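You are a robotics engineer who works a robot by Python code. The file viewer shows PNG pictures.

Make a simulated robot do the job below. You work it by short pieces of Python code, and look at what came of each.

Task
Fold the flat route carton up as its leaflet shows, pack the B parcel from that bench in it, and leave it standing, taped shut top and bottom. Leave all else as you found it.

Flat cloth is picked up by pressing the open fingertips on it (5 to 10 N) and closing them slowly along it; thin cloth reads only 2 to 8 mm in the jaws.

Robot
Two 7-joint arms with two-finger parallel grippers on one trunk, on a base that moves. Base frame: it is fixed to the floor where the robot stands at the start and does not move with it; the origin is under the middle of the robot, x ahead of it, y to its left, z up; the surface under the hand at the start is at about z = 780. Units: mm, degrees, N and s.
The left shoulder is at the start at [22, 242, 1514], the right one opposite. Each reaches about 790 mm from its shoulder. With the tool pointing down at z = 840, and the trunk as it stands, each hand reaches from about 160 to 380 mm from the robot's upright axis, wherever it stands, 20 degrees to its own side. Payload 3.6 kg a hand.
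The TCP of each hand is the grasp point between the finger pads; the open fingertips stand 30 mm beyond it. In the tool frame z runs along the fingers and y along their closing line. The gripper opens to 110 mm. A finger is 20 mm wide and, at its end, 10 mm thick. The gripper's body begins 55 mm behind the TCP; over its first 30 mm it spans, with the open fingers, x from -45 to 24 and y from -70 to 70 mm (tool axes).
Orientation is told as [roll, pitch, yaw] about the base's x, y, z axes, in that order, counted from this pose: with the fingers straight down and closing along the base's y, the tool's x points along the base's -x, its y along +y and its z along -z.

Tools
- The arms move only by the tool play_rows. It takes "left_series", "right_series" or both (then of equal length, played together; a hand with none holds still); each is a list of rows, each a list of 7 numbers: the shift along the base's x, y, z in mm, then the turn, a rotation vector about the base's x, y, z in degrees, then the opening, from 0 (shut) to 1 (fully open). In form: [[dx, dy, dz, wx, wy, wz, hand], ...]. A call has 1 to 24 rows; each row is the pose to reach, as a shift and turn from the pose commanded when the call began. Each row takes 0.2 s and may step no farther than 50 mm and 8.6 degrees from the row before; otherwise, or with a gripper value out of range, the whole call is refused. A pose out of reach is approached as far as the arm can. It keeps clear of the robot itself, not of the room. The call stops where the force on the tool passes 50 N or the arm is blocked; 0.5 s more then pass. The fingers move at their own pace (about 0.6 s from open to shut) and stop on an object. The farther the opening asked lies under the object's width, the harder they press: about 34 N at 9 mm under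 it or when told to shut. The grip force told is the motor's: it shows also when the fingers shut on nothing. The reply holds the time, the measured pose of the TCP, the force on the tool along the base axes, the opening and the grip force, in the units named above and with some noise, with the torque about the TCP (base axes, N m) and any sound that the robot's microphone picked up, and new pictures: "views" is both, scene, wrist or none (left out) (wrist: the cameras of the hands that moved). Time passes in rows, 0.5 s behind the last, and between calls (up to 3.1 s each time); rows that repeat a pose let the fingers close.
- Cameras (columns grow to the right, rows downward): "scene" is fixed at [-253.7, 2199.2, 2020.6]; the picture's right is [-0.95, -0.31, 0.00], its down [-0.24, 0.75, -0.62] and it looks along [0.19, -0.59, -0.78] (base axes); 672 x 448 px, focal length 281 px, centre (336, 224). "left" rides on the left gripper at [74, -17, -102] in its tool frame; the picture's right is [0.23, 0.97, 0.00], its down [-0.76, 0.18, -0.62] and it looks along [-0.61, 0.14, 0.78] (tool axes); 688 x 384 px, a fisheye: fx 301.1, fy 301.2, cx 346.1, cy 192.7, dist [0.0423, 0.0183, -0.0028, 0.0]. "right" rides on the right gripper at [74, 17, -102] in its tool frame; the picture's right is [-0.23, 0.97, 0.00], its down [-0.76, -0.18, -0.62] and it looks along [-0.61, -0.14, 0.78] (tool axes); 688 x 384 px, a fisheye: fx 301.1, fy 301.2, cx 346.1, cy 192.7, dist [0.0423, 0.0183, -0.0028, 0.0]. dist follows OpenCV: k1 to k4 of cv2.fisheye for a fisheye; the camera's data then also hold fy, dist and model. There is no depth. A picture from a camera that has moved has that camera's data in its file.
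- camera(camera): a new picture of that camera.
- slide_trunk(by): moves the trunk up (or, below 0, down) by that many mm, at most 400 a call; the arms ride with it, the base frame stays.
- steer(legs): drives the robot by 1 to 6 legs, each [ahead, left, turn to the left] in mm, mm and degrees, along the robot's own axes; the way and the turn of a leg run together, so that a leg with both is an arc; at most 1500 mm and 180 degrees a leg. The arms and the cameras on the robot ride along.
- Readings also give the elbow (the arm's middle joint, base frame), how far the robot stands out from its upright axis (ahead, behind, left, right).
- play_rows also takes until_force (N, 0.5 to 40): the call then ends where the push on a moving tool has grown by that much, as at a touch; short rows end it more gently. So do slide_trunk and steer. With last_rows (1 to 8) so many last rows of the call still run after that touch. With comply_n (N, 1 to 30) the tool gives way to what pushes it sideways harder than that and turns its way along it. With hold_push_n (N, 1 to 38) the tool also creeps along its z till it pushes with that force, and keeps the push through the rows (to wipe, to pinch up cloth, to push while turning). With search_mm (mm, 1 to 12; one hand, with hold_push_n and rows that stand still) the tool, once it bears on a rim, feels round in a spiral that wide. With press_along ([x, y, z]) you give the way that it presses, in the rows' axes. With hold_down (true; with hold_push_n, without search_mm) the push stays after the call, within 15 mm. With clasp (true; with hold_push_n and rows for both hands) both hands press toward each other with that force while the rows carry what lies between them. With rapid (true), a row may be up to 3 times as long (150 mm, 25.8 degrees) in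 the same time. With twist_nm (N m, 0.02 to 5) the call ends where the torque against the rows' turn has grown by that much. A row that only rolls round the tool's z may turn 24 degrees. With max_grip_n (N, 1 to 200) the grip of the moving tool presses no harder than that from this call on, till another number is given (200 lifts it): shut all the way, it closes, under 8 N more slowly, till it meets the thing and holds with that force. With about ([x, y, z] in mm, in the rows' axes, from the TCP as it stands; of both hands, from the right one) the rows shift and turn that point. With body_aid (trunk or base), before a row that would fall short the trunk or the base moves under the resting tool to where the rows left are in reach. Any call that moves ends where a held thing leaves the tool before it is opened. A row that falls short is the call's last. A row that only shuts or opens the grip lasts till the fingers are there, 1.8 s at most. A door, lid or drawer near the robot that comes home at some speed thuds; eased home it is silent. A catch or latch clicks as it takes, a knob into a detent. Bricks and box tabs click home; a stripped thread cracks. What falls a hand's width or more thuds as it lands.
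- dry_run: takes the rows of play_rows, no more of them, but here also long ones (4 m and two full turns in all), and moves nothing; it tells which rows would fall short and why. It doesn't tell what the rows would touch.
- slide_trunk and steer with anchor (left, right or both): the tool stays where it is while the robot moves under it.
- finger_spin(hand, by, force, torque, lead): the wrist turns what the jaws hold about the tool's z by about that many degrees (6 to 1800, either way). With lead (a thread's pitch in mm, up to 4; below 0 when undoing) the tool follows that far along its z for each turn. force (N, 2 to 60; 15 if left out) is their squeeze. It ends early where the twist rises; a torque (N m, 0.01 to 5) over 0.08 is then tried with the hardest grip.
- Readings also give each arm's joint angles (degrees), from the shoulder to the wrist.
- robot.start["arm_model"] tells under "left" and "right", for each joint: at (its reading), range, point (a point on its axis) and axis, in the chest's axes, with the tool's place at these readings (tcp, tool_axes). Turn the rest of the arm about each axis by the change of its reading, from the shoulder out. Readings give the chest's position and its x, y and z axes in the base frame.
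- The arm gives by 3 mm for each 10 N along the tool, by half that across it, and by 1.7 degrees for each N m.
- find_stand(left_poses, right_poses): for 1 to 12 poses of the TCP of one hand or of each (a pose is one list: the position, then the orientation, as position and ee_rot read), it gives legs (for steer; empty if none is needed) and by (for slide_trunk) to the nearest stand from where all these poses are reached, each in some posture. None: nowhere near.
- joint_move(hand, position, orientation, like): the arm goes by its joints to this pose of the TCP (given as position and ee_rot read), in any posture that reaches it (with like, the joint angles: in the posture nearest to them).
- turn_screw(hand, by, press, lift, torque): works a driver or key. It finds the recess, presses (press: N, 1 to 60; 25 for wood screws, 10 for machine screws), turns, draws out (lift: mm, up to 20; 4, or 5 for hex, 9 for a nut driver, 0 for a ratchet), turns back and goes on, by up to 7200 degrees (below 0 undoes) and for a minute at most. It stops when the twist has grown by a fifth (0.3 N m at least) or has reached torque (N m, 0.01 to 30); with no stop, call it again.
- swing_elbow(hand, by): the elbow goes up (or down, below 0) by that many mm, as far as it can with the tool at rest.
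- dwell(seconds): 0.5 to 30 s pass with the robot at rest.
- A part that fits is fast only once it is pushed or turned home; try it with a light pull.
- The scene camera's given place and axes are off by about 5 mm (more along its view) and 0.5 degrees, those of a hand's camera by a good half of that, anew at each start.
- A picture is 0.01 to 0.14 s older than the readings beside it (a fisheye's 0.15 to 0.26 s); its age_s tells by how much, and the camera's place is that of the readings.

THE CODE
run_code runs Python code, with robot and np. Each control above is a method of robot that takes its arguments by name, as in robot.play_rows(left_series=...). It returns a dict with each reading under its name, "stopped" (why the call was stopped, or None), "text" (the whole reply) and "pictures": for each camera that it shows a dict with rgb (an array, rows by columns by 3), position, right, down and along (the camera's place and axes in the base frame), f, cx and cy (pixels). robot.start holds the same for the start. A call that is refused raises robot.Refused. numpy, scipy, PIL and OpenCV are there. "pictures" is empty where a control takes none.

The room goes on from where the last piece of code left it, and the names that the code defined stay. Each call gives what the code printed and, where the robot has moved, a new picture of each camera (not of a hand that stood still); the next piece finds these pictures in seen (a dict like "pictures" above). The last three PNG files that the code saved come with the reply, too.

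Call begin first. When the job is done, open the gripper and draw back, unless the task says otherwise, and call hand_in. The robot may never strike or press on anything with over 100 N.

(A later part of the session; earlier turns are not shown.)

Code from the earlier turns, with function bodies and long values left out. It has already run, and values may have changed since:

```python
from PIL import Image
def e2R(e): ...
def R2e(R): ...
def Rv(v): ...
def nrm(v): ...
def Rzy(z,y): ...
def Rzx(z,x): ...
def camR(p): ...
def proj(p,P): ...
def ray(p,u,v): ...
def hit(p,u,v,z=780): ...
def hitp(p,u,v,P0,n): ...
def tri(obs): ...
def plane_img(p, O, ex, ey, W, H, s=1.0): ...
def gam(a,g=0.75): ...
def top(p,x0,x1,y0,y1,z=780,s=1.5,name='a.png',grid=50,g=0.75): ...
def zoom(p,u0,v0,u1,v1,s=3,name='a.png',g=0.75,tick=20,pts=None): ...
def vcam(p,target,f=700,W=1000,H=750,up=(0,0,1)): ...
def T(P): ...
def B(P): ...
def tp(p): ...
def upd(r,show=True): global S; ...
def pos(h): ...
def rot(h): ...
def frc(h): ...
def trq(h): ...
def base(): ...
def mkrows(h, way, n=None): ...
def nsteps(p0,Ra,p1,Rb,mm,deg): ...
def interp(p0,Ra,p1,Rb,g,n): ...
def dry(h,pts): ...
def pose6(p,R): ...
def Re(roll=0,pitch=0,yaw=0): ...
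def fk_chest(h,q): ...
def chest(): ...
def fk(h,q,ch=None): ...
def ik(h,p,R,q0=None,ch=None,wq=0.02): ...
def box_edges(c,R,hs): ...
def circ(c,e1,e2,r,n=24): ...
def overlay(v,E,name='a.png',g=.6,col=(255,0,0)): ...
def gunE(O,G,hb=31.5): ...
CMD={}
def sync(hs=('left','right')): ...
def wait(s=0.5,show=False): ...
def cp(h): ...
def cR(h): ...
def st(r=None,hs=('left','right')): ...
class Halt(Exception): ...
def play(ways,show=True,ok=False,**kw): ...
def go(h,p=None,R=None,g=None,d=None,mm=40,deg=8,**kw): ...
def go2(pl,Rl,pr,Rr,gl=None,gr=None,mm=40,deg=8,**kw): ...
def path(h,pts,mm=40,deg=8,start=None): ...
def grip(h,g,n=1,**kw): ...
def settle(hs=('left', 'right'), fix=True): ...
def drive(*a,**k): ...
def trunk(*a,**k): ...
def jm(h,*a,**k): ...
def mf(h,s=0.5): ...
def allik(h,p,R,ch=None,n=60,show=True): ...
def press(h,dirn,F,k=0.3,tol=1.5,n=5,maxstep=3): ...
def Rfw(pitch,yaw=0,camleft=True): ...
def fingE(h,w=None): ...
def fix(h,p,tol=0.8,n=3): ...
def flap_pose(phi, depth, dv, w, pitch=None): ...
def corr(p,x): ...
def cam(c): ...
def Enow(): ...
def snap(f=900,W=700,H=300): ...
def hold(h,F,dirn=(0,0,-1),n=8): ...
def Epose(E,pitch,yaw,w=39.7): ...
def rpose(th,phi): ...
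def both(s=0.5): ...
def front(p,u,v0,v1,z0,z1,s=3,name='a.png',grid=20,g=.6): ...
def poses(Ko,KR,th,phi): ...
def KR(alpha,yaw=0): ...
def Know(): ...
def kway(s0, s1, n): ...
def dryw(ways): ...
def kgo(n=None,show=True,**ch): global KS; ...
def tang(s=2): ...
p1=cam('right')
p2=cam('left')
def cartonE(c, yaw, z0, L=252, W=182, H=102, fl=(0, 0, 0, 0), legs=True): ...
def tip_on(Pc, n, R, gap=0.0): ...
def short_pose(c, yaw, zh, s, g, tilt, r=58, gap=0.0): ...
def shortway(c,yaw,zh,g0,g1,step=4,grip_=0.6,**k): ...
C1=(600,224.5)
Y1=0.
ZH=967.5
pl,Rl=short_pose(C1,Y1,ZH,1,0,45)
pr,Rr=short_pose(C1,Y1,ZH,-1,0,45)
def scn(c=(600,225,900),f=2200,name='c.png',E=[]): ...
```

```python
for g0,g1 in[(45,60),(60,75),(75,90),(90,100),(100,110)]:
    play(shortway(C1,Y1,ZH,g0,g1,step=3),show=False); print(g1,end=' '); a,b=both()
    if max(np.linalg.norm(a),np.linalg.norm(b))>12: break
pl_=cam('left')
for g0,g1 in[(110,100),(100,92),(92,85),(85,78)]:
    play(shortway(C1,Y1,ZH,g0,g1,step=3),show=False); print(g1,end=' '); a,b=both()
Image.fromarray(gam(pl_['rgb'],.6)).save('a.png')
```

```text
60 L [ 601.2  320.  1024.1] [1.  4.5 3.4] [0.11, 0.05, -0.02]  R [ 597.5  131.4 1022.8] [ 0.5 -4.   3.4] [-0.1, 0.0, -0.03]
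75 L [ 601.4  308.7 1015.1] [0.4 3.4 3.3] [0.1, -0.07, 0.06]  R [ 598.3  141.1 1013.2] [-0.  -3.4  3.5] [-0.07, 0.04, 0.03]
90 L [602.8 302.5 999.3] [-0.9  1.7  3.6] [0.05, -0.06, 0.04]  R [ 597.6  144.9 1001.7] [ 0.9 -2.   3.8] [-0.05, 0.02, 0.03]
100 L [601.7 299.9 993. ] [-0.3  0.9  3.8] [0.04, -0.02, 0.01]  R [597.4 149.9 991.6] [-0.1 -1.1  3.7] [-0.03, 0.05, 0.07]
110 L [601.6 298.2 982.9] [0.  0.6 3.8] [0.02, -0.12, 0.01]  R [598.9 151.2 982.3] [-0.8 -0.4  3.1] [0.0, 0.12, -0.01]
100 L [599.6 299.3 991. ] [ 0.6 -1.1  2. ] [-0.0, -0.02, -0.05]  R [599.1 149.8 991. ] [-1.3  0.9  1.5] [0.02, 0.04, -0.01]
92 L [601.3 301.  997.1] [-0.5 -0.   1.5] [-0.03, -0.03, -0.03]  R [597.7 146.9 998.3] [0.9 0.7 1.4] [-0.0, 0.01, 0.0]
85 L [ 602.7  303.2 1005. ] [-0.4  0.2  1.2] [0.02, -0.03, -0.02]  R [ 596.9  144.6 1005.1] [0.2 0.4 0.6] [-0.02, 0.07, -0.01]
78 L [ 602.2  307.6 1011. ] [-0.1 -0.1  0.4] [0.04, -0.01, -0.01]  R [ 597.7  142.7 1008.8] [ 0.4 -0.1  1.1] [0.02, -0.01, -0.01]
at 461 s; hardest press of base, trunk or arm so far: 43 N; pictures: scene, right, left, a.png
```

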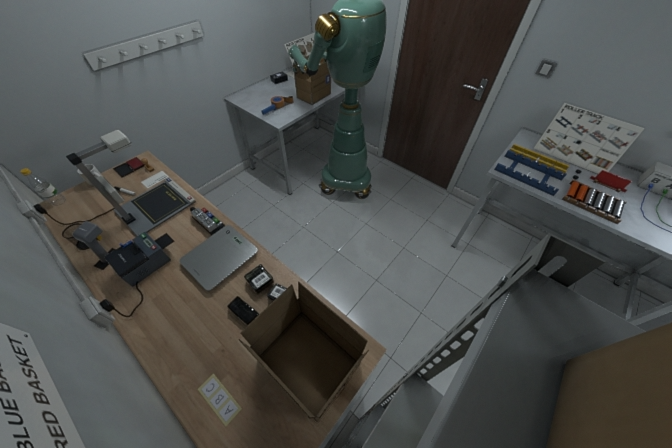

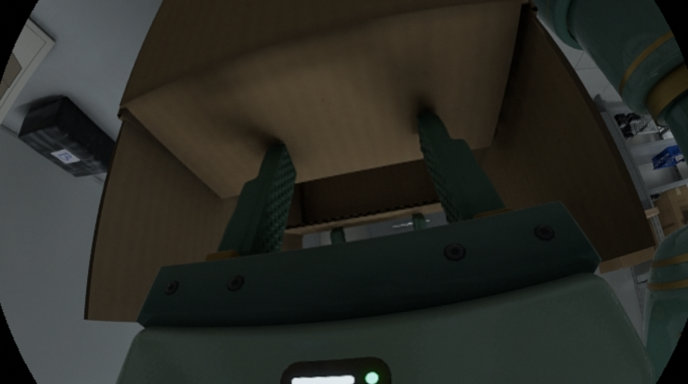

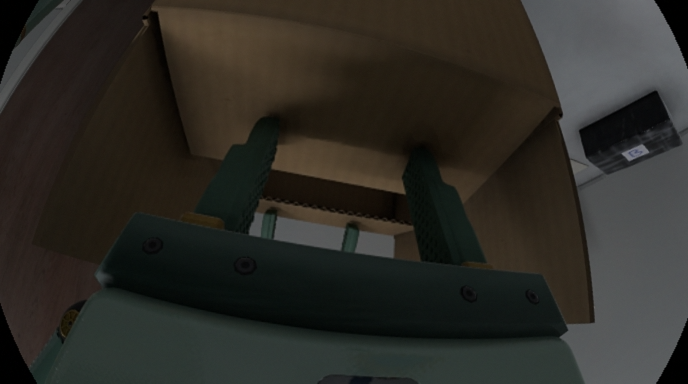

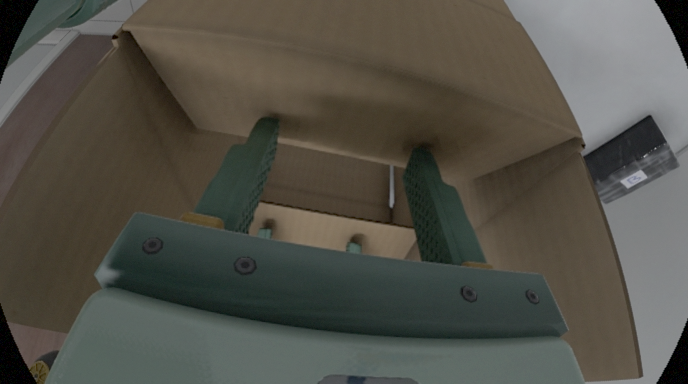

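```python
for g0,g1 in[(78,110),(110,120),(120,129)]:
    play(shortway(C1,Y1,ZH,g0,g1,step=3),show=False); print(g1,end=' '); a,b=both()
    if max(np.linalg.norm(a),np.linalg.norm(b))>12: break
wait(2)
for g0,g1 in[(g1,100),(100,92),(92,85),(85,75)]:
    play(shortway(C1,Y1,ZH,g0,g1,step=3),show=False); print(g1,end=' '); a,b=both()
r=go2(cp('left')+[0,40,110],None,cp('right')+[0,-40,110],None,mm=25)
pl_=cam('left'); pr_=cam('right')
E=cartonE(C1,Y1,869.5,fl=(0,-4,90,90))
overlay(vcam(pl_,(600,230,970),f=600,W=1000,H=800),E,'a.png');overlay(vcam(pr_,(600,230,970),f=600,W=1000,H=800),E,'b.png')
```

```text
110 L [600.3 299.3 981.9] [0.3 0.6 2.5] [-0.0, -0.13, 0.03]  R [599.7 149.8 980.5] [-0.3 -0.7  2.6] [-0.02, 0.11, 0.03]
120 L [601.2 299.8 973. ] [ 0.2 -1.5  2.7] [-0.03, -0.09, -0.08]  R [598.2 147.7 970.9] [-0.1  1.6  3.1] [0.06, 0.1, -0.04]
129 L [601.3 302.7 961.6] [ 0.8 -2.9  3.1] [-0.08, -0.11, -0.05]  R [599.5 146.3 959.4] [-0.2  2.1  2.9] [0.06, 0.09, -0.07]
100 L [601.6 300.6 990.5] [ 0.  -0.2  0.9] [-0.03, -0.03, -0.02]  R [597.8 149.  989.7] [-0.3  0.2  0.3] [-0.03, 0.03, -0.01]
92 L [601.4 302.  998.1] [ 0.1 -0.   0. ] [0.01, -0.02, -0.03]  R [598.4 147.6 996. ] [ 0.1 -0.1 -0.2] [0.01, 0.02, 0.01]
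85 L [ 601.5  303.6 1003. ] [-0.  -0.3  0. ] [0.02, -0.0, -0.01]  R [ 599.2  144.2 1003.1] [0.2 0.2 0.3] [0.02, 0.01, -0.02]
75 L [ 601.7  308.2 1010.6] [-0.   0.2 -0. ] [-0.01, 0.01, -0.02]  R [ 597.8  140.5 1009.9] [ 0.1 -0.5 -0.2] [0.01, -0.01, 0.01]
L [ 601.   349.9 1120.1] z [-0.0, -0.51, -0.86] y [1.0, 0.0, -0.0] F [0.1 0.  0.3] M [-0.01, 0.03, 0.01] w 65.5 g 0.0
R [ 601.6   99.4 1119.8] z [-0.0, 0.5, -0.86] y [-1.0, -0.0, 0.0] F [-0.6  0.4  0. ] M [0.0, 0.0, 0.02] w 65.5 g 0.0
  off left [ 1.   3.2 -1.9] mm 0.3 deg
  off right [ 1.6 -2.8 -2.2] mm 0.4 deg
at 478 s; hardest press of base, trunk or arm so far: 43 N; pictures: scene, right, left, a.png, b.png
```

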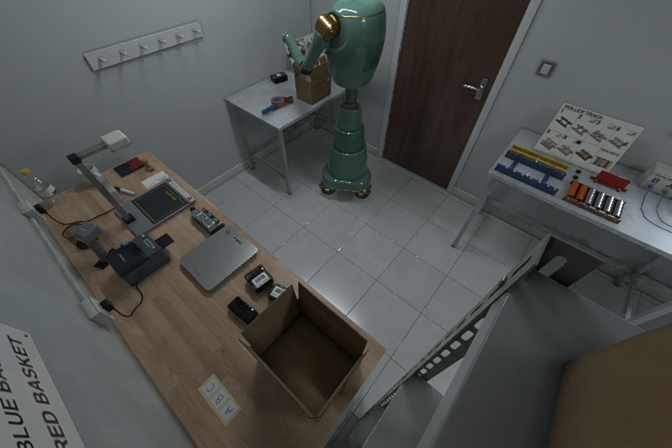

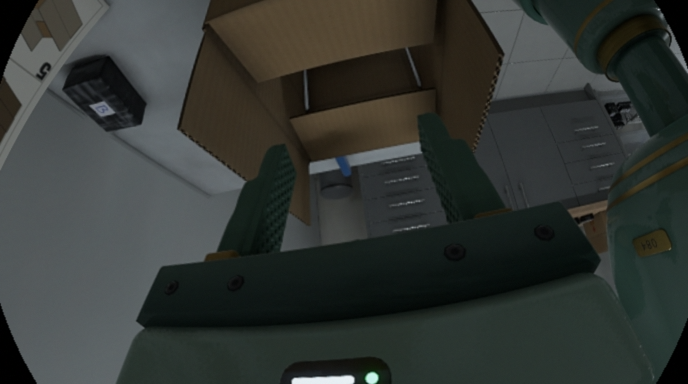

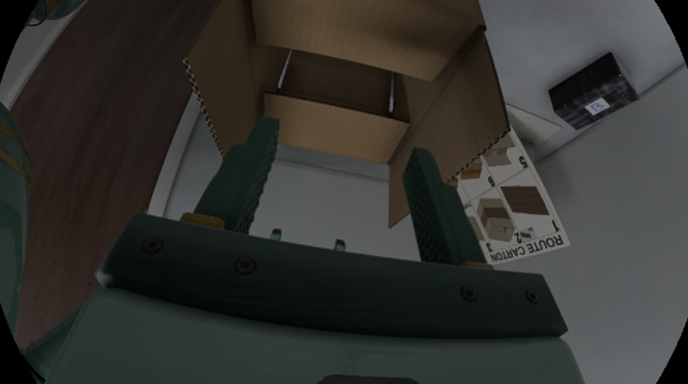

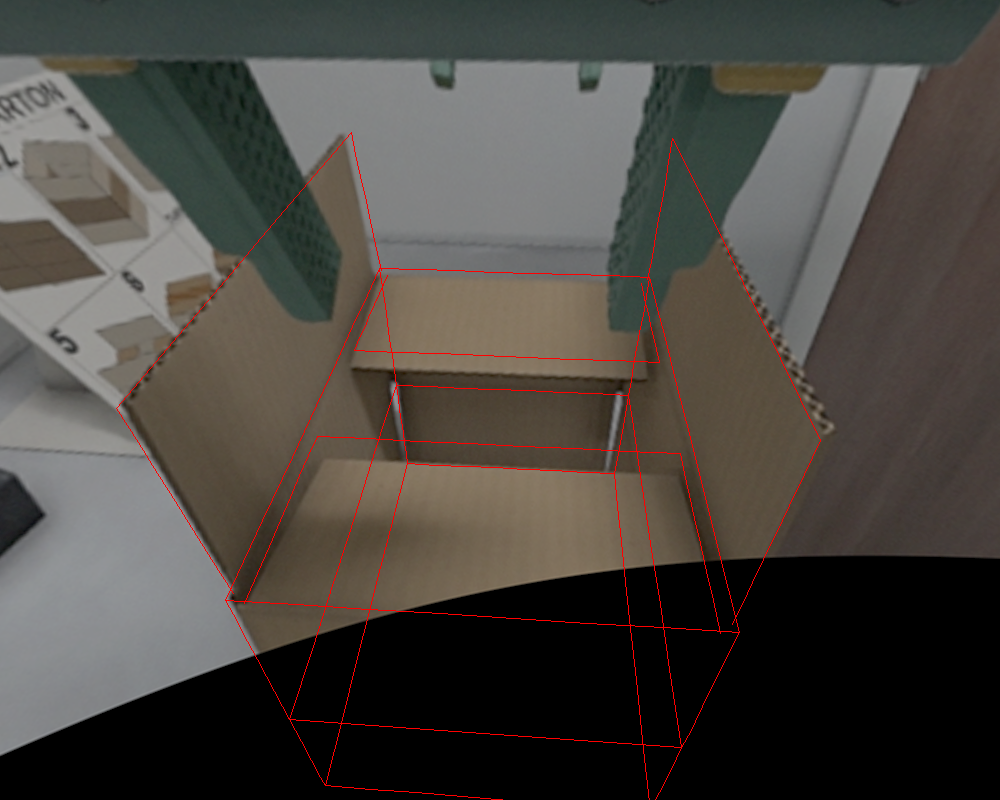

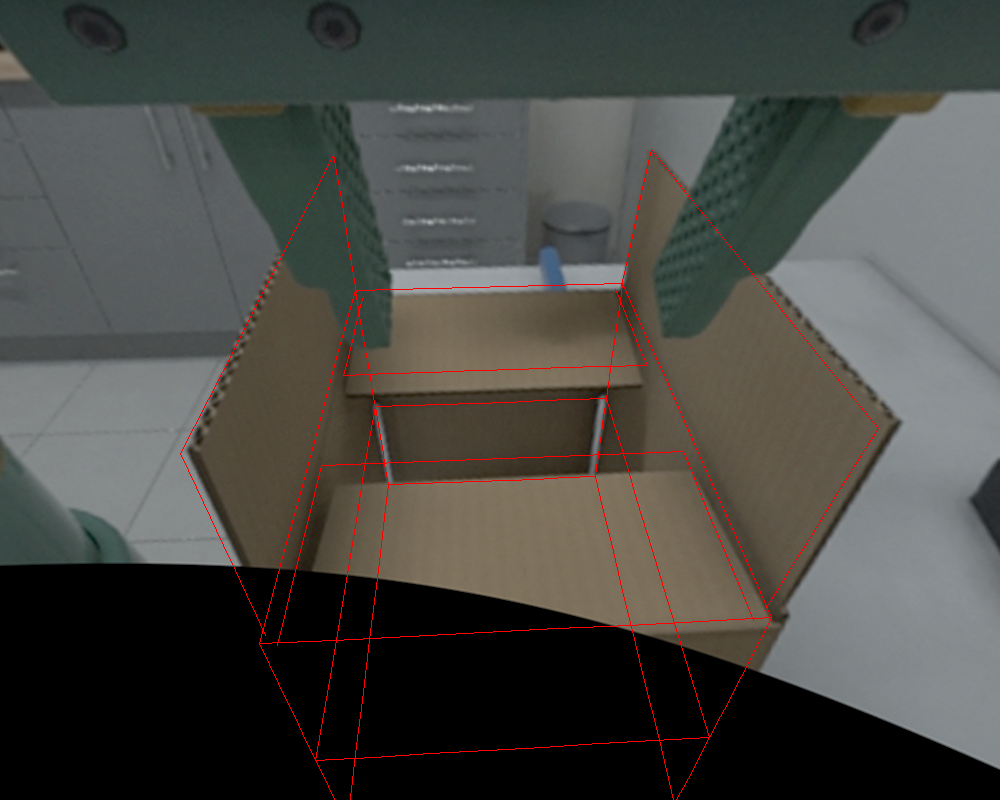

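```python
def tip_on(Pc,n,R,gap=0.,closed=False):
    d=9*abs(R[:,2]@n)+10*abs(R[:,0]@n)-1+(10*abs(R[:,1]@n)-2 if closed else 0)
    return np.array(Pc)+n*(d+gap)-R[:,2]*21
def long_pose(c,yaw,zh,s,g,r=57,gap=0.):
    # s=+1 far flap (left hand), -1 near flap (right hand)
    Y=Rv([0,0,yaw]); g_=np.radians(g)
    Hh=np.array([c[0],c[1],zh])+Y@[s*89.5,0,0]
    d=Y@[-s*np.sin(g_),0,np.cos(g_)]; n=Y@[s*np.cos(g_),0,np.sin(g_)]
    k=np.interp(g,[0,30,90],[0.3,0.2,0.12])
    R=Y@Rzy((-s*k,-s*0.62,-0.76),(s,0,0))
    return tip_on(Hh+d*r+n*1.5,n,R,gap,True),R
def longway(c,yaw,zh,g0,g1,step=4,**k):
    n=int(np.ceil(abs(g1-g0)/step)); W={'left':[],'right':[]}
    for g in np.linspace(g0,g1,n+1)[1:]:
        for h,s in(('left',1),('right',-1)): W[h].append(long_pose(c,yaw,zh,s,g,**k)+(0.,))
    return W
C1=(601,224.5);Y1=0.5;ZL=971.5
r=go2((560,380,1150),None,(520,60,1150),None,gl=0,gr=0)
r=drive(225,285,0)
pl,Rl=long_pose(C1,Y1,ZL,1,0,gap=20); pr,Rr=long_pose(C1,Y1,ZL,-1,0,gap=20); print(pl,pr)
W={'left':interp(*CMD['left'],pl+[0,0,90],Rl,0,5)+interp(pl+[0,0,90],Rl,pl,Rl,0,4),'right':interp(*CMD['right'],pr+[0,0,90],Rr,0,5)+interp(pr+[0,0,90],Rr,pr,Rr,0,4)}
W2=longway(C1,Y1,ZL,0,90,step=8)
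dryw({h:W[h]+W2[h] for h in W})
```

```text
L [ 561.4  380.2 1151.5] z [-0.0, -0.51, -0.86] y [1.0, 0.0, -0.0] F [ 0.1 -0.2  0.1] M [-0.02, -0.06, 0.0] w 0.0 g 26.4
R [ 519.6   60.7 1152.4] z [-0.0, 0.5, -0.86] y [-1.0, -0.0, 0.0] F [0.3 0.  0.1] M [0.0, 0.0, 0.02] w 0.0 g 26.6
L [ 631.6  371.2 1151.4] z [-0.0, -0.51, -0.86] y [1.0, -0.01, 0.0] F [ 0.2 -0.1 -0.6] M [0.01, -0.03, 0.03] w 0.0 g 27.0
R [ 586.5   50.6 1152.2] z [0.0, 0.5, -0.86] y [-1.0, 0.0, 0.0] F [-0.6 -0.4 -0.4] M [0.02, 0.03, -0.02] w 0.0 g 26.1
base [223.6 284.3] head 0.1 chest [ 227.9  282.5 1446. ] travel [-560.0, 203.0]
left q [25.8, 12.9, -21.9, 105.7, 101.0, -132.9, -0.5] elbow [ 405.9  585.2 1179.1]
right q [13.8, 34.5, -8.3, 115.1, 116.1, -129.6, -9.4] elbow [ 335.  -132.1 1202.6]
[ 727.2  238.3 1044.1] [ 474.8  210.7 1044.1]
left hand would fall short: row 8, 9 (row 8: the arm is stretched; short by 10.0 mm and 0.0 degrees; another posture of the arm reaches the last pose; with body_aid the robot looks for a place from which the rows are in reach)
at 482 s; hardest press of base, trunk or arm so far: 43 N; pictures: scene, right, left
```

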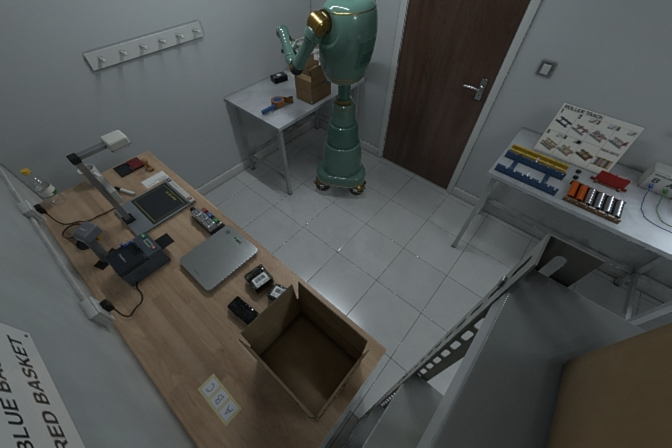

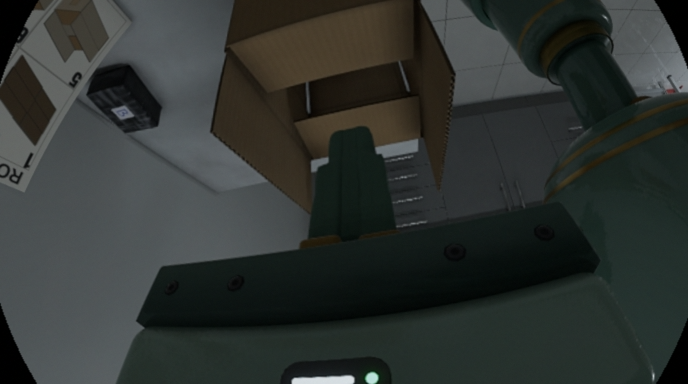

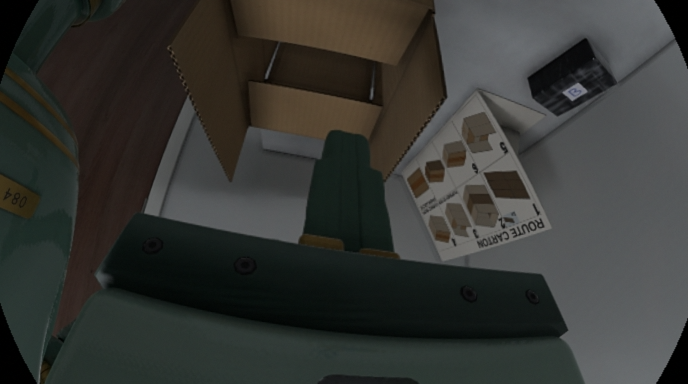

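```python
r=trunk(-40)
pl,Rl=long_pose(C1,Y1,ZL,1,0,gap=18); pr,Rr=long_pose(C1,Y1,ZL,-1,0,gap=14)
W={'left':interp(*CMD['left'],pl+[0,0,75],Rl,0,5)+interp(pl+[0,0,75],Rl,pl,Rl,0,4),'right':interp(*CMD['right'],pr+[0,0,75],Rr,0,5)+interp(pr+[0,0,75],Rr,pr,Rr,0,4)}
if dryw({h:W[h]+W2[h] for h in W}):
    r=play(W); settle(); base()
```

```text
L [ 632.2  369.7 1112. ] z [-0.0, -0.51, -0.86] y [1.0, -0.01, -0.0] F [ 0.2 -0.3 -0.4] M [0.03, 0.01, 0.02] w 0.0 g 26.7
R [ 588.    49.8 1112.1] z [0.0, 0.5, -0.86] y [-1.0, 0.0, 0.0] F [-0.2 -0.1 -0.5] M [0.01, 0.02, -0.01] w 0.0 g 26.7
base [223.4 284.3] head 0.1 chest [ 232.5  282.2 1405.9] travel [-520.0, 243.0]
left q [45.9, 36.1, -55.5, 106.5, 101.6, -91.8, -7.6] elbow [ 451.2  690.2 1226.4]
right q [29.9, 59.8, -40.1, 115.8, 112.0, -88.8, -23.8] elbow [ 352.6 -218.8 1263. ]
right hand would fall short: row 5 (row 5: joint 4 at its end (1 is at the shoulder); short by 24.0 mm and 2.0 degrees; another posture of the arm reaches the last pose; with body_aid the robot looks for a place from which the rows are in reach)
at 483 s; hardest press of base, trunk or arm so far: 43 N; pictures: scene, right, left
```

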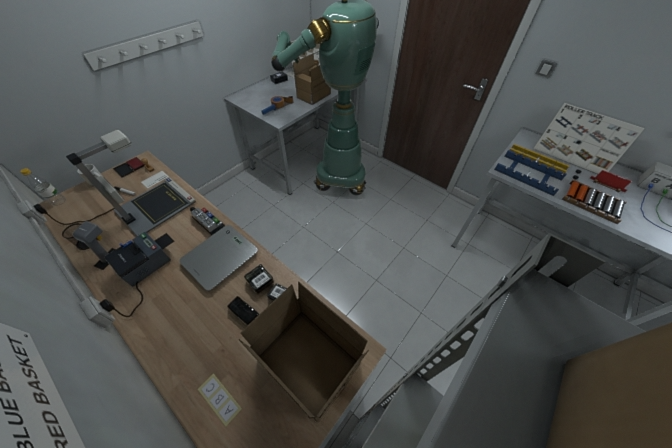

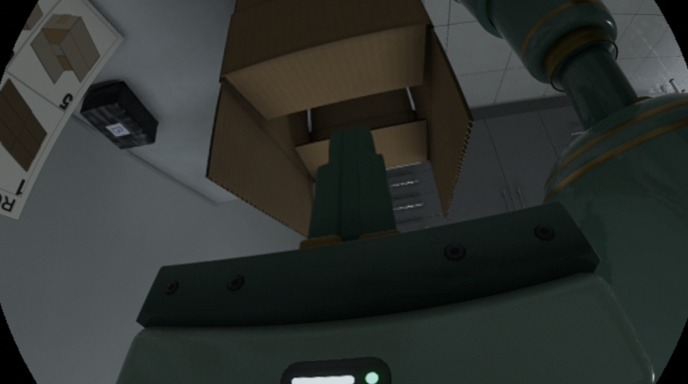

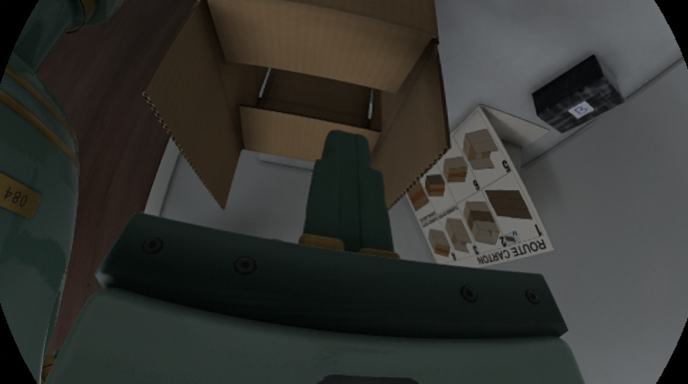

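```python
W={'left':interp(*CMD['left'],pl+[0,0,75],Rl,0,5)+interp(pl+[0,0,75],Rl,pl,Rl,0,5),'right':interp(*CMD['right'],pr+[0,-170,5],Rr,0,5)+interp(pr+[0,-170,5],Rr,pr,Rr,0,5)}
if dryw({h:W[h]+W2[h] for h in W}):
    r=play(W); settle(); base()
```

```text
every row is in reach
L [ 727.3  239.9 1043.5] z [-0.29, -0.61, -0.74] y [0.96, -0.18, -0.23] F [ 0.4 -0.5  0. ] M [0.0, -0.01, -0.01] w 0.0 g 26.5
R [ 480.6  212.  1042.7] z [0.29, 0.61, -0.74] y [-0.96, 0.18, -0.23] F [ 0.1  0.2 -0.1] M [0.03, -0.04, -0.01] w 0.0 g 26.4
err {'left': array([0.9, 1.6, 0.6]), 'right': array([-0.2,  1.3, -1.4])}
base [223.5 284.4] head 0.1 chest [ 232.8  282.2 1405.6] travel [-520.0, 243.0]
left q [59.8, -5.2, -54.0, 29.7, 113.9, -94.9, -45.9] elbow [ 523.6  473.  1259.3]
right q [-2.2, 38.6, -42.8, 134.7, 51.3, -71.4, -9.2] elbow [ 260.  -137.3 1149.9]
at 488 s; hardest press of base, trunk or arm so far: 43 N; pictures: scene, right, left
```

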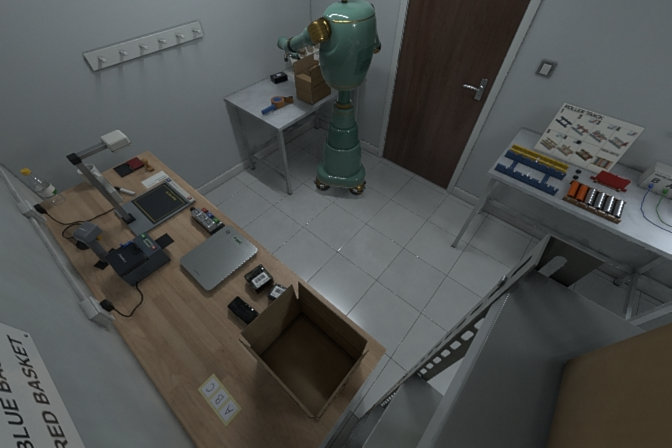

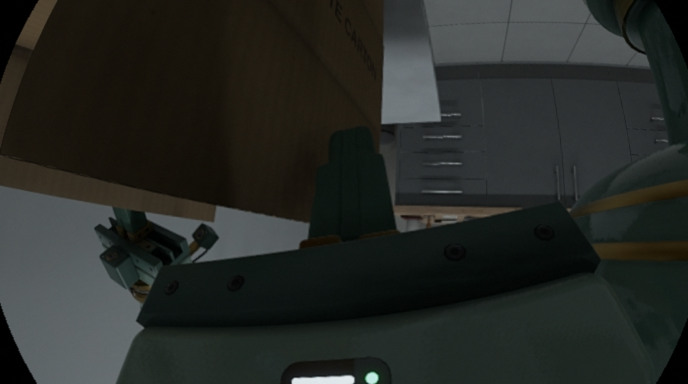

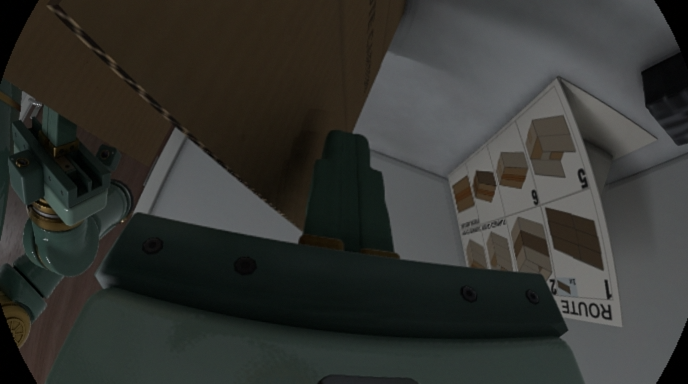

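```python
pl,Rl=long_pose(C1,Y1,ZL,1,-3); pr,Rr=long_pose(C1,Y1,ZL,-1,0,gap=2)
r=go2(pl,Rl,pr,Rr,mm=5,show=False); both()
for g0,g1 in[(0,10),(10,25),(25,42),(42,60)]:
    play(longway(C1,Y1,ZL,g0,g1,step=3),show=False); print(g1,end=' '); a,b=both()
    if max(np.linalg.norm(a),np.linalg.norm(b))>15: break
scn(E=cartonE(C1,Y1,869.5,fl=(60,60,None,None)))
```

```text
L [ 709.8  239.  1042.3] [ 2.2 -0.1  0.4] [0.01, -0.03, 0.05]  R [ 491.7  209.4 1045.5] [-2.5 -0.1 -0.1] [0.0, 0.08, 0.03]
10 L [ 698.6  237.9 1043.4] [ 6.6  0.7 -0.7] [0.02, -0.16, 0.06]  R [ 502.7  208.7 1045.8] [-6.3 -0.6 -0.3] [-0.02, 0.16, 0.09]
25 L [ 686.1  239.6 1044.1] [10.9  0.8 -0.4] [0.07, -0.27, 0.09]  R [ 515.1  210.4 1044.6] [-10.6  -0.8  -0.7] [-0.01, 0.27, 0.08]
42 L [ 668.3  238.9 1038.2] [ 8.   0.3 -0.6] [0.0, -0.24, 0.06]  R [ 531.9  209.3 1041.7] [-7.   0.1  0.7] [-0.01, 0.24, 0.1]
60 L [ 654.1  239.3 1030.3] [ 7.  -0.6  4.7] [-0.05, -0.15, 0.08]  R [ 547.   210.  1031.2] [-5.2  0.3  1.7] [0.06, 0.09, 0.09]
at 497 s; hardest press of base, trunk or arm so far: 43 N; pictures: scene, right, left, c.png
```

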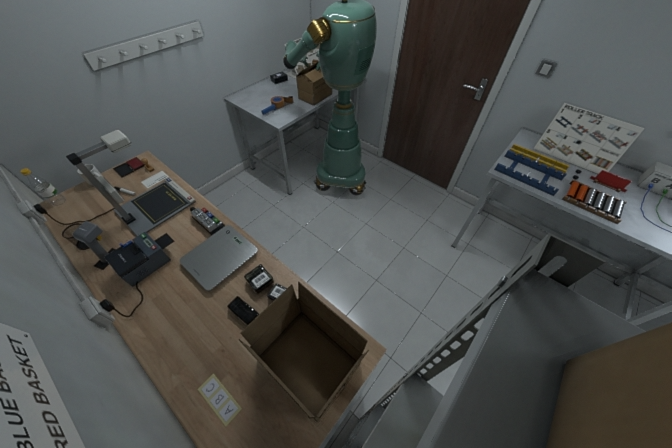

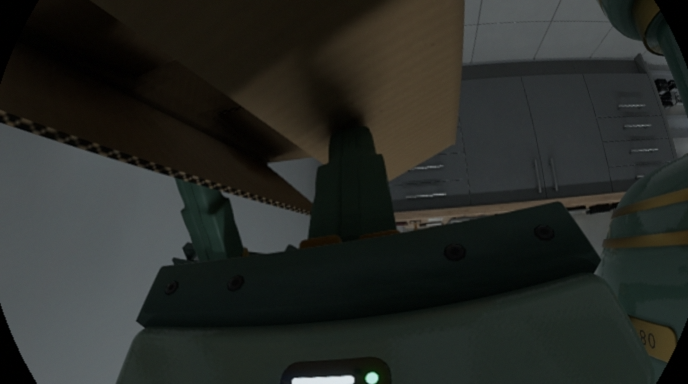

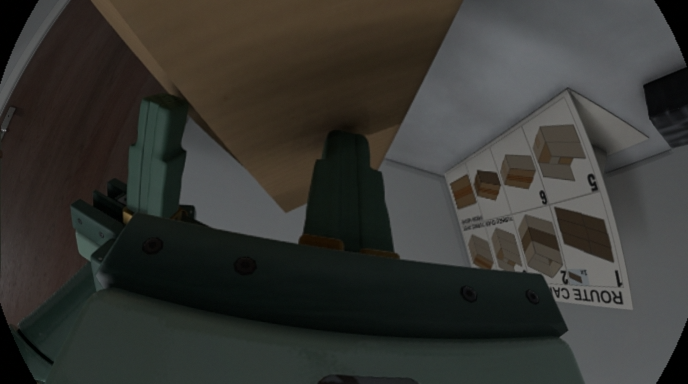

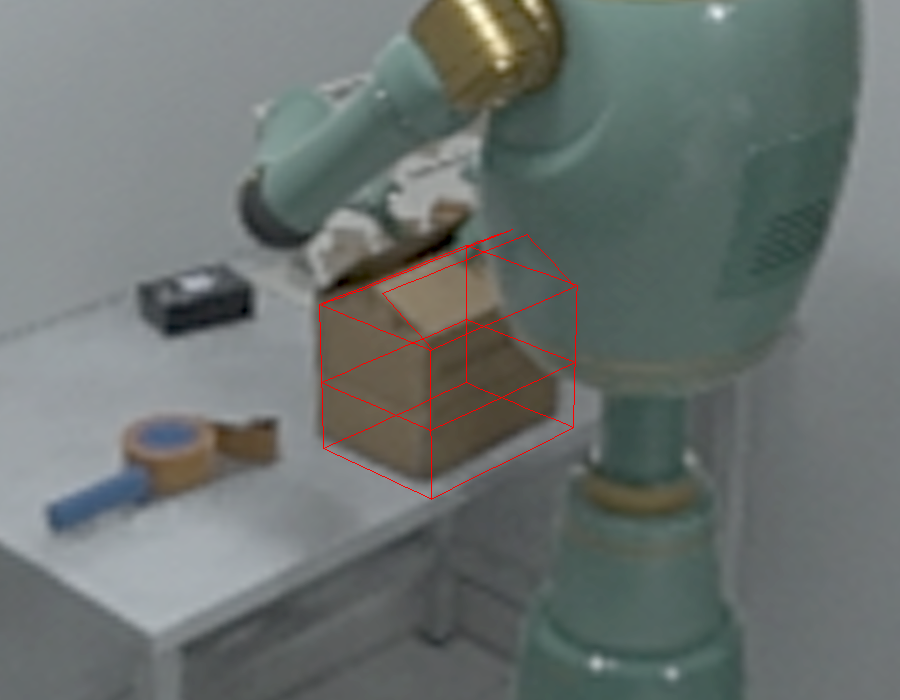

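```python
pl_=cam('left'); pr_=cam('right')
E=cartonE(C1,Y1,869.5,fl=(60,60,None,None))
overlay(vcam(pl_,(620,230,1020),f=350,W=1100,H=800),E+fingE('right'),'a.png');overlay(vcam(pr_,(590,200,1020),f=350,W=1100,H=800),E+fingE('left'),'b.png')
print(pl_['position'],pr_['position'])
```

```text
[ 651.9  360.4 1058.9] [ 518.7   92.1 1060.6]
at 497 s; hardest press of base, trunk or arm so far: 43 N; pictures: a.png, b.png
```

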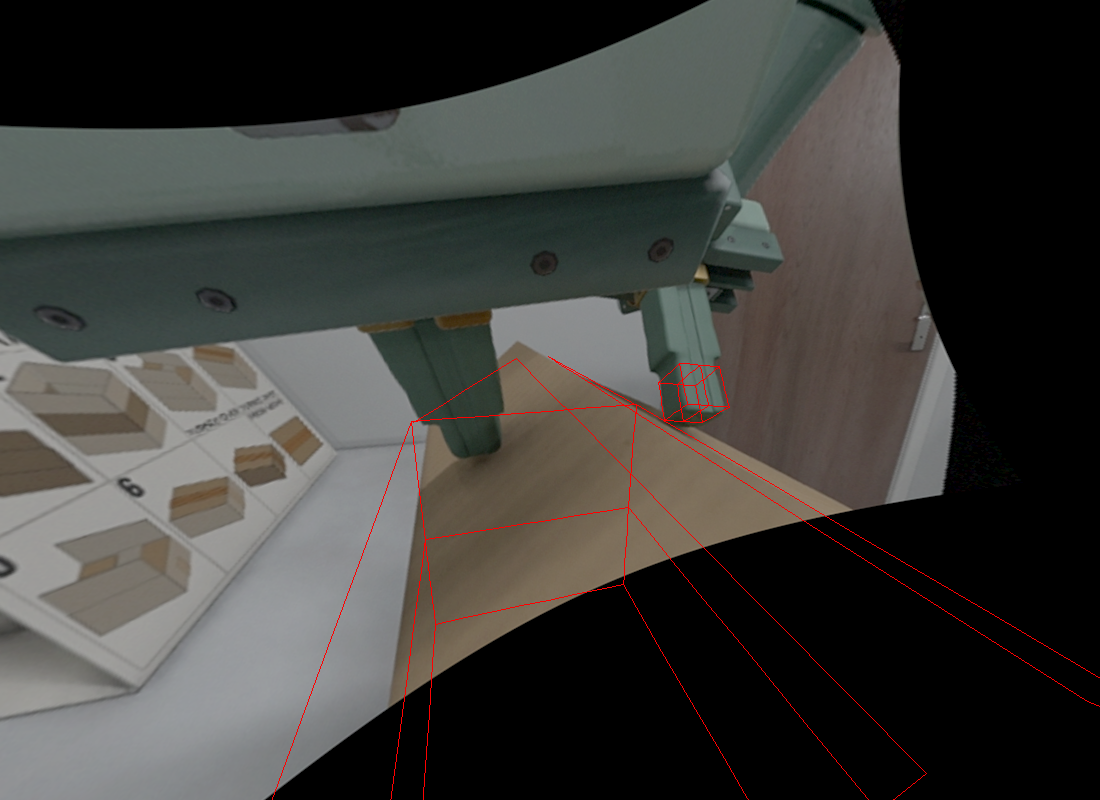

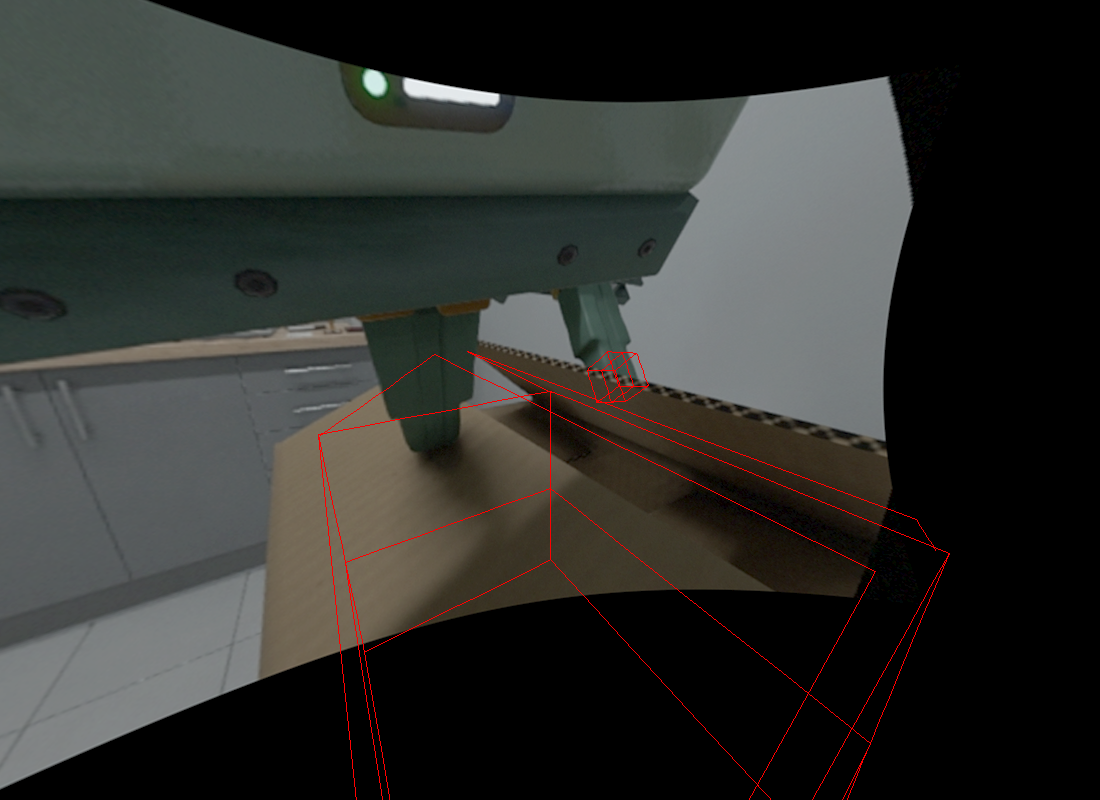

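```python
def long2(cu,gf,rf,gn,rn,zl,c=C1,yaw=Y1):
    return long_pose((cu,c[1]),yaw,zl,1,gf,r=rf),long_pose((cu,c[1]),yaw,zl,-1,gn,r=rn)
a,b=long2(581,40.5,47,63,73.5,969.2); print(a[0],cp('left'),b[0],cp('right'))
for s in[(588,52,47,67,73,970.3),(595,64,47,73,72,971),(601,76,47,80,71,971.5),(601,85,47,86,71,971.5)]:
    a,b=long2(*s); go2(*a,*b,mm=2.5,deg=1.5,show=False); print(s,end=' '); fa,fb=both()
    if max(np.linalg.norm(fa),np.linalg.norm(fb))>18: break
pl_=cam('left'); pr_=cam('right')
E=cartonE(C1,Y1,869.5,fl=(86,85,None,None))
overlay(vcam(pl_,(620,230,990),f=350,W=1100,H=700),E,'a.png');overlay(vcam(pr_,(590,200,990),f=350,W=1100,H=700),E,'b.png')
```

```text
[ 655.1  238.2 1030.6] [ 651.7  238.  1028.6] [ 547.3  211.1 1031.4] [ 550.3  211.  1028.6]
(588, 52, 47, 67, 73, 970.3) L [ 653.1  239.6 1028.9] [ 5.  -1.7  5.4] [-0.08, -0.06, 0.09]  R [ 555.9  210.5 1031.1] [-4.2 -0.5  2. ] [0.01, 0.11, 0.03]
(595, 64, 47, 73, 72, 971) L [ 651.9  239.8 1022.5] [2.5 0.6 6.5] [-0.06, -0.01, -0.01]  R [ 564.8  210.6 1024.7] [-3.2 -0.1  2.3] [0.05, 0.06, 0.05]
(601, 76, 47, 80, 71, 971.5) L [ 649.7  238.2 1012.3] [1.7 2.3 6.8] [-0.03, 0.05, 0.0]  R [ 574.5  208.6 1014.5] [-2.6 -0.5  2.8] [0.05, 0.04, 0.03]
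(601, 85, 47, 86, 71, 971.5) L [ 646.9  239.3 1004.5] [1.7 3.2 7.9] [0.01, -0.07, 0.01]  R [ 576.9  210.2 1009. ] [-1.4 -0.5  3. ] [-0.01, 0.04, 0.04]
at 504 s; hardest press of base, trunk or arm so far: 43 N; pictures: scene, right, left, a.png, b.png
```

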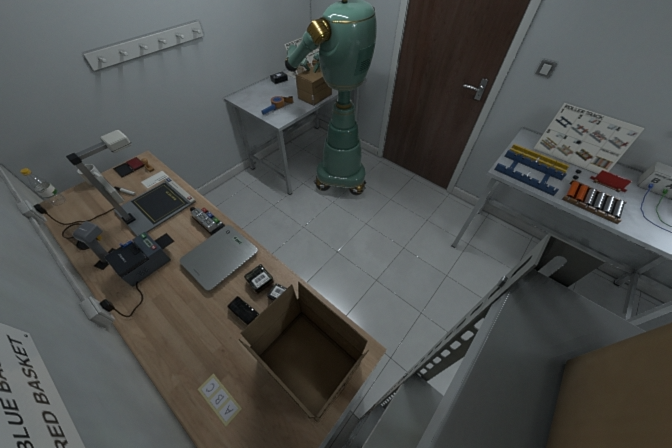

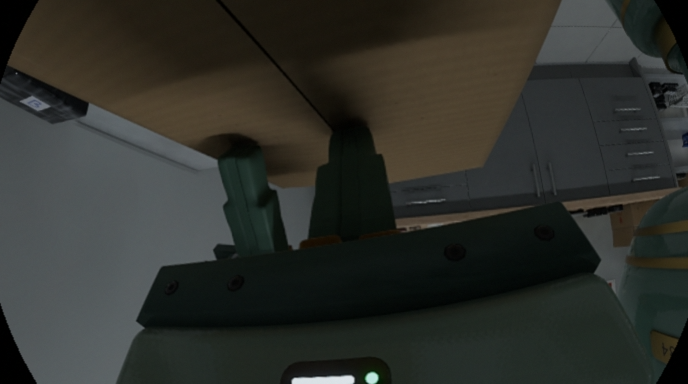

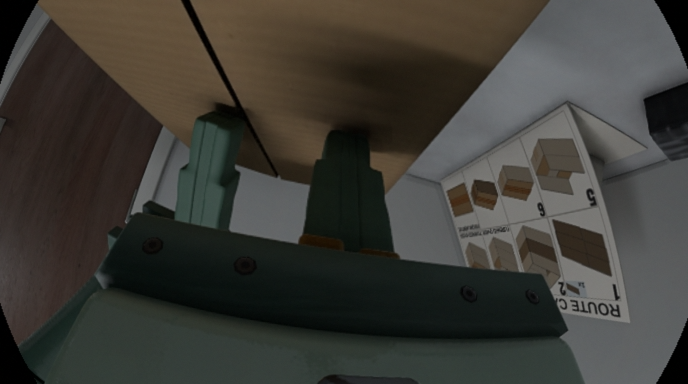

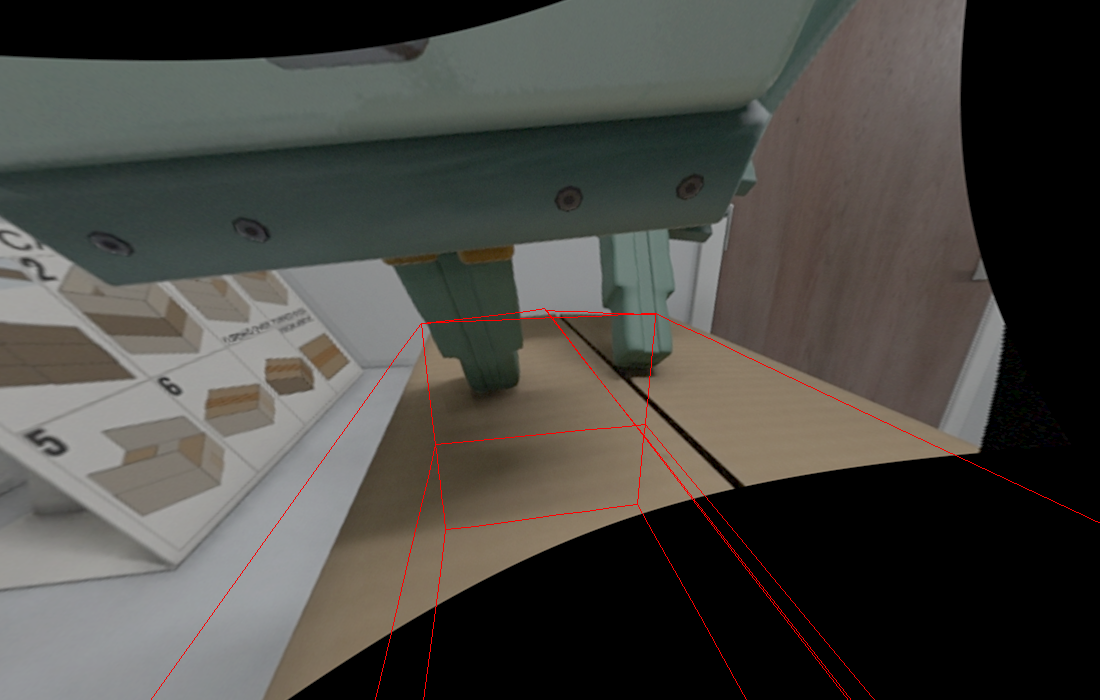

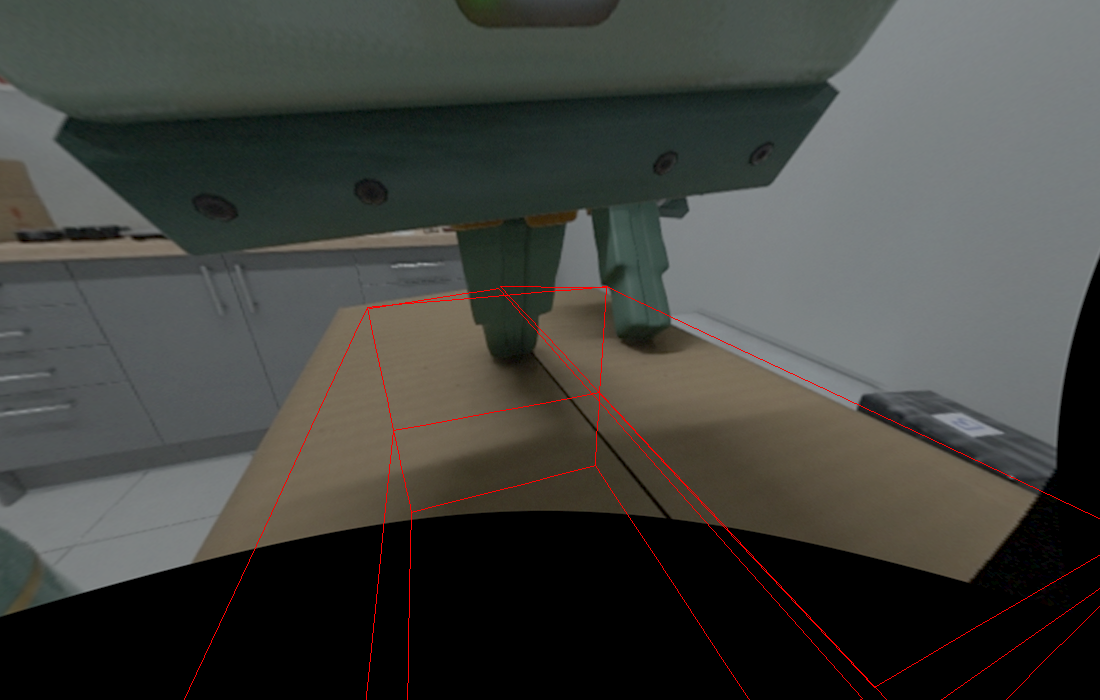

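```python
for i in range(5):
    go2(cp('left')+[0,0,-1.5],None,cp('right')+[0,0,-2],None,show=False); fa,fb=both()
    if fa[2]+fb[2]>19: break
both(10); both(2)
for dz in(10,10,10,10):
    go2(cp('left')+[dz*0.2,0,dz*0.7],None,cp('right')+[-dz*0.3,0,dz*1.1],None,mm=3,show=False); fa,fb=both()
```

```text
L [ 647.1  238.6 1002.8] [1.  2.1 7.4] [-0.02, -0.04, 0.0]  R [ 577.9  211.2 1005.3] [-1.7 -0.2  3.1] [0.03, 0.04, 0.05]
L [ 647.3  239.4 1002.5] [0.1 2.1 8.9] [0.01, 0.0, -0.01]  R [ 579.3  210.4 1003.9] [-0.2  0.9  3. ] [0.07, 0.04, 0.01]
L [ 647.3  239.4 1002.4] [ 0.9  2.7 11.7] [-0.07, -0.06, -0.01]  R [ 578.4  209.6 1003.3] [-0.8 -0.1  4.3] [0.08, 0.02, -0.01]
L [ 647.2  239.5 1002.3] [ 0.6  3.  14. ] [-0.06, 0.01, -0.02]  R [ 578.4  209.4 1003.1] [-1.4 -1.   8.7] [0.08, -0.0, 0.0]
L [ 647.3  239.4 1002.3] [ 0.9  2.8 13.6] [-0.12, -0.04, 0.01]  R [ 578.4  209.4 1003.1] [-1.2 -0.8  8.7] [0.06, 0.06, 0.02]
L [ 647.3  239.4 1002.3] [ 1.   2.9 13.4] [-0.06, -0.02, 0.02]  R [ 578.4  209.4 1003.1] [-1.3 -0.8  8.8] [0.07, 0.06, 0.01]
L [ 648.6  238.1 1003.4] [-0.5  2.   3.6] [-0.02, 0.03, -0.06]  R [ 575.9  211.2 1009.5] [-1.  -0.9  2.4] [0.0, 0.0, 0.02]
L [ 652.2  237.  1010.1] [-0.6  0.5  1.6] [-0.01, 0.01, -0.03]  R [ 572.6  209.2 1018.2] [-0.7 -0.8  0.6] [-0.02, 0.03, -0.03]
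L [ 652.2  236.5 1015.6] [-0.1  0.3  0.9] [-0.0, 0.01, 0.03]  R [ 569.   211.4 1029.5] [0.3 0.2 0.9] [-0.0, -0.02, -0.01]
L [ 655.9  238.9 1023.4] [-0.1  0.   0.1] [-0.0, 0.01, 0.0]  R [ 566.9  210.6 1041. ] [ 0.2 -0.1 -0. ] [0.0, -0.01, 0.05]
at 528 s; hardest press of base, trunk or arm so far: 43 N; pictures: scene, right, left
```

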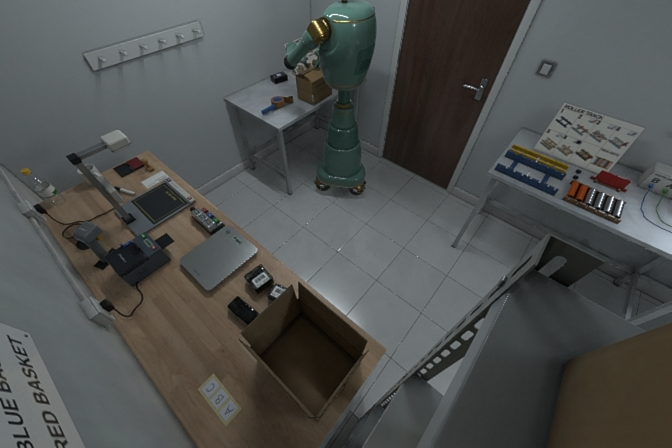

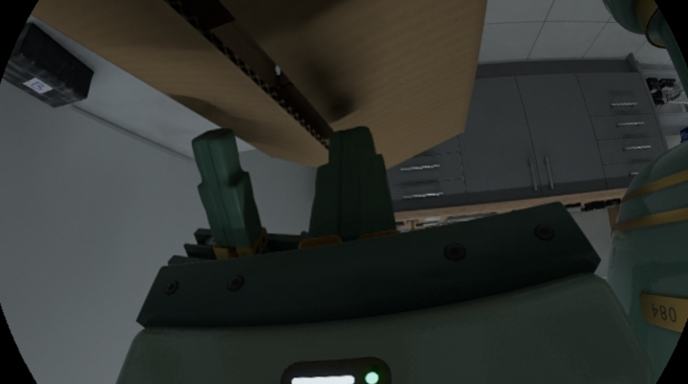

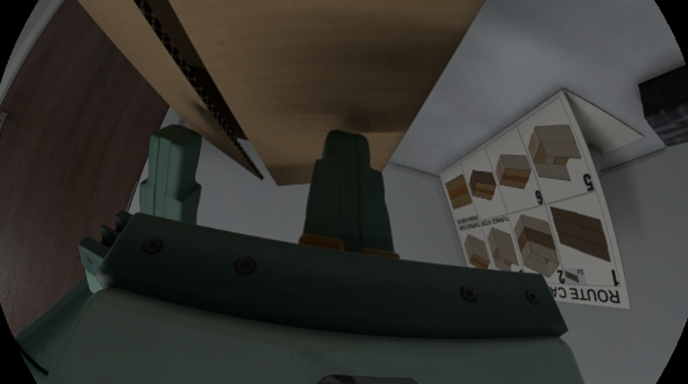

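```python
r=go2(cp('left')+[0,40,50],None,cp('right')+[0,-40,40],None,mm=20)
r=go2((600,440,1090),Rzy((0,-0.45,-0.89),(1,0,0)),(595,10,1090),Rzy((0,0.45,0.-0.89),(-1,0,0)),gl=1,gr=1); wait()
pl_=cam('left'); pr_=cam('right')
E=cartonE((595,224),-1,871,fl=(66,66,None,None))
overlay(vcam(pl_,(595,330,930),f=700,W=1000,H=900),E,'a.png');overlay(vcam(pr_,(595,120,930),f=700,W=1000,H=900),E,'b.png')
base()
```

```text
L [ 655.6  276.8 1074.6] z [-0.12, -0.63, -0.77] y [0.99, -0.07, -0.1] F [ 0.3  0.3 -0.7] M [0.01, 0.03, -0.02] w 0.0 g 26.4
R [ 569.6  170.8 1082.5] z [0.12, 0.62, -0.77] y [-0.99, 0.06, -0.1] F [-0.3  1.1 -0.6] M [0.02, 0.04, -0.02] w 0.0 g 26.7
  off right [ 2.6 -0.3  1.9] mm 0.5 deg
L [ 599.4  441.3 1088.3] z [0.01, -0.45, -0.89] y [1.0, 0.01, 0.0] F [-1.3  0.2 -0.1] M [0.0, 0.04, 0.01] w 109.4 g 0.1
R [ 593.     7.8 1087.2] z [-0.0, 0.45, -0.89] y [-1.0, -0.0, 0.0] F [-0.6 -0.5 -0.2] M [-0.0, -0.02, -0.01] w 110.2 g 0.1
  off right [-2.  -2.2 -2.8] mm 0.3 deg
base [223.5 284.4] head 0.1 chest [ 232.6  281.5 1406.6] travel [-520.0, 243.0]
left q [42.6, 49.7, -57.8, 113.8, 101.1, -86.2, -12.3] elbow [ 409.2  745.4 1252.6]
right q [26.4, 61.1, -37.1, 110.6, 111.9, -90.9, -30.3] elbow [ 342.7 -225.8 1263.6]
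at 531 s; hardest press of base, trunk or arm so far: 43 N; pictures: scene, right, left, a.png, b.png
```

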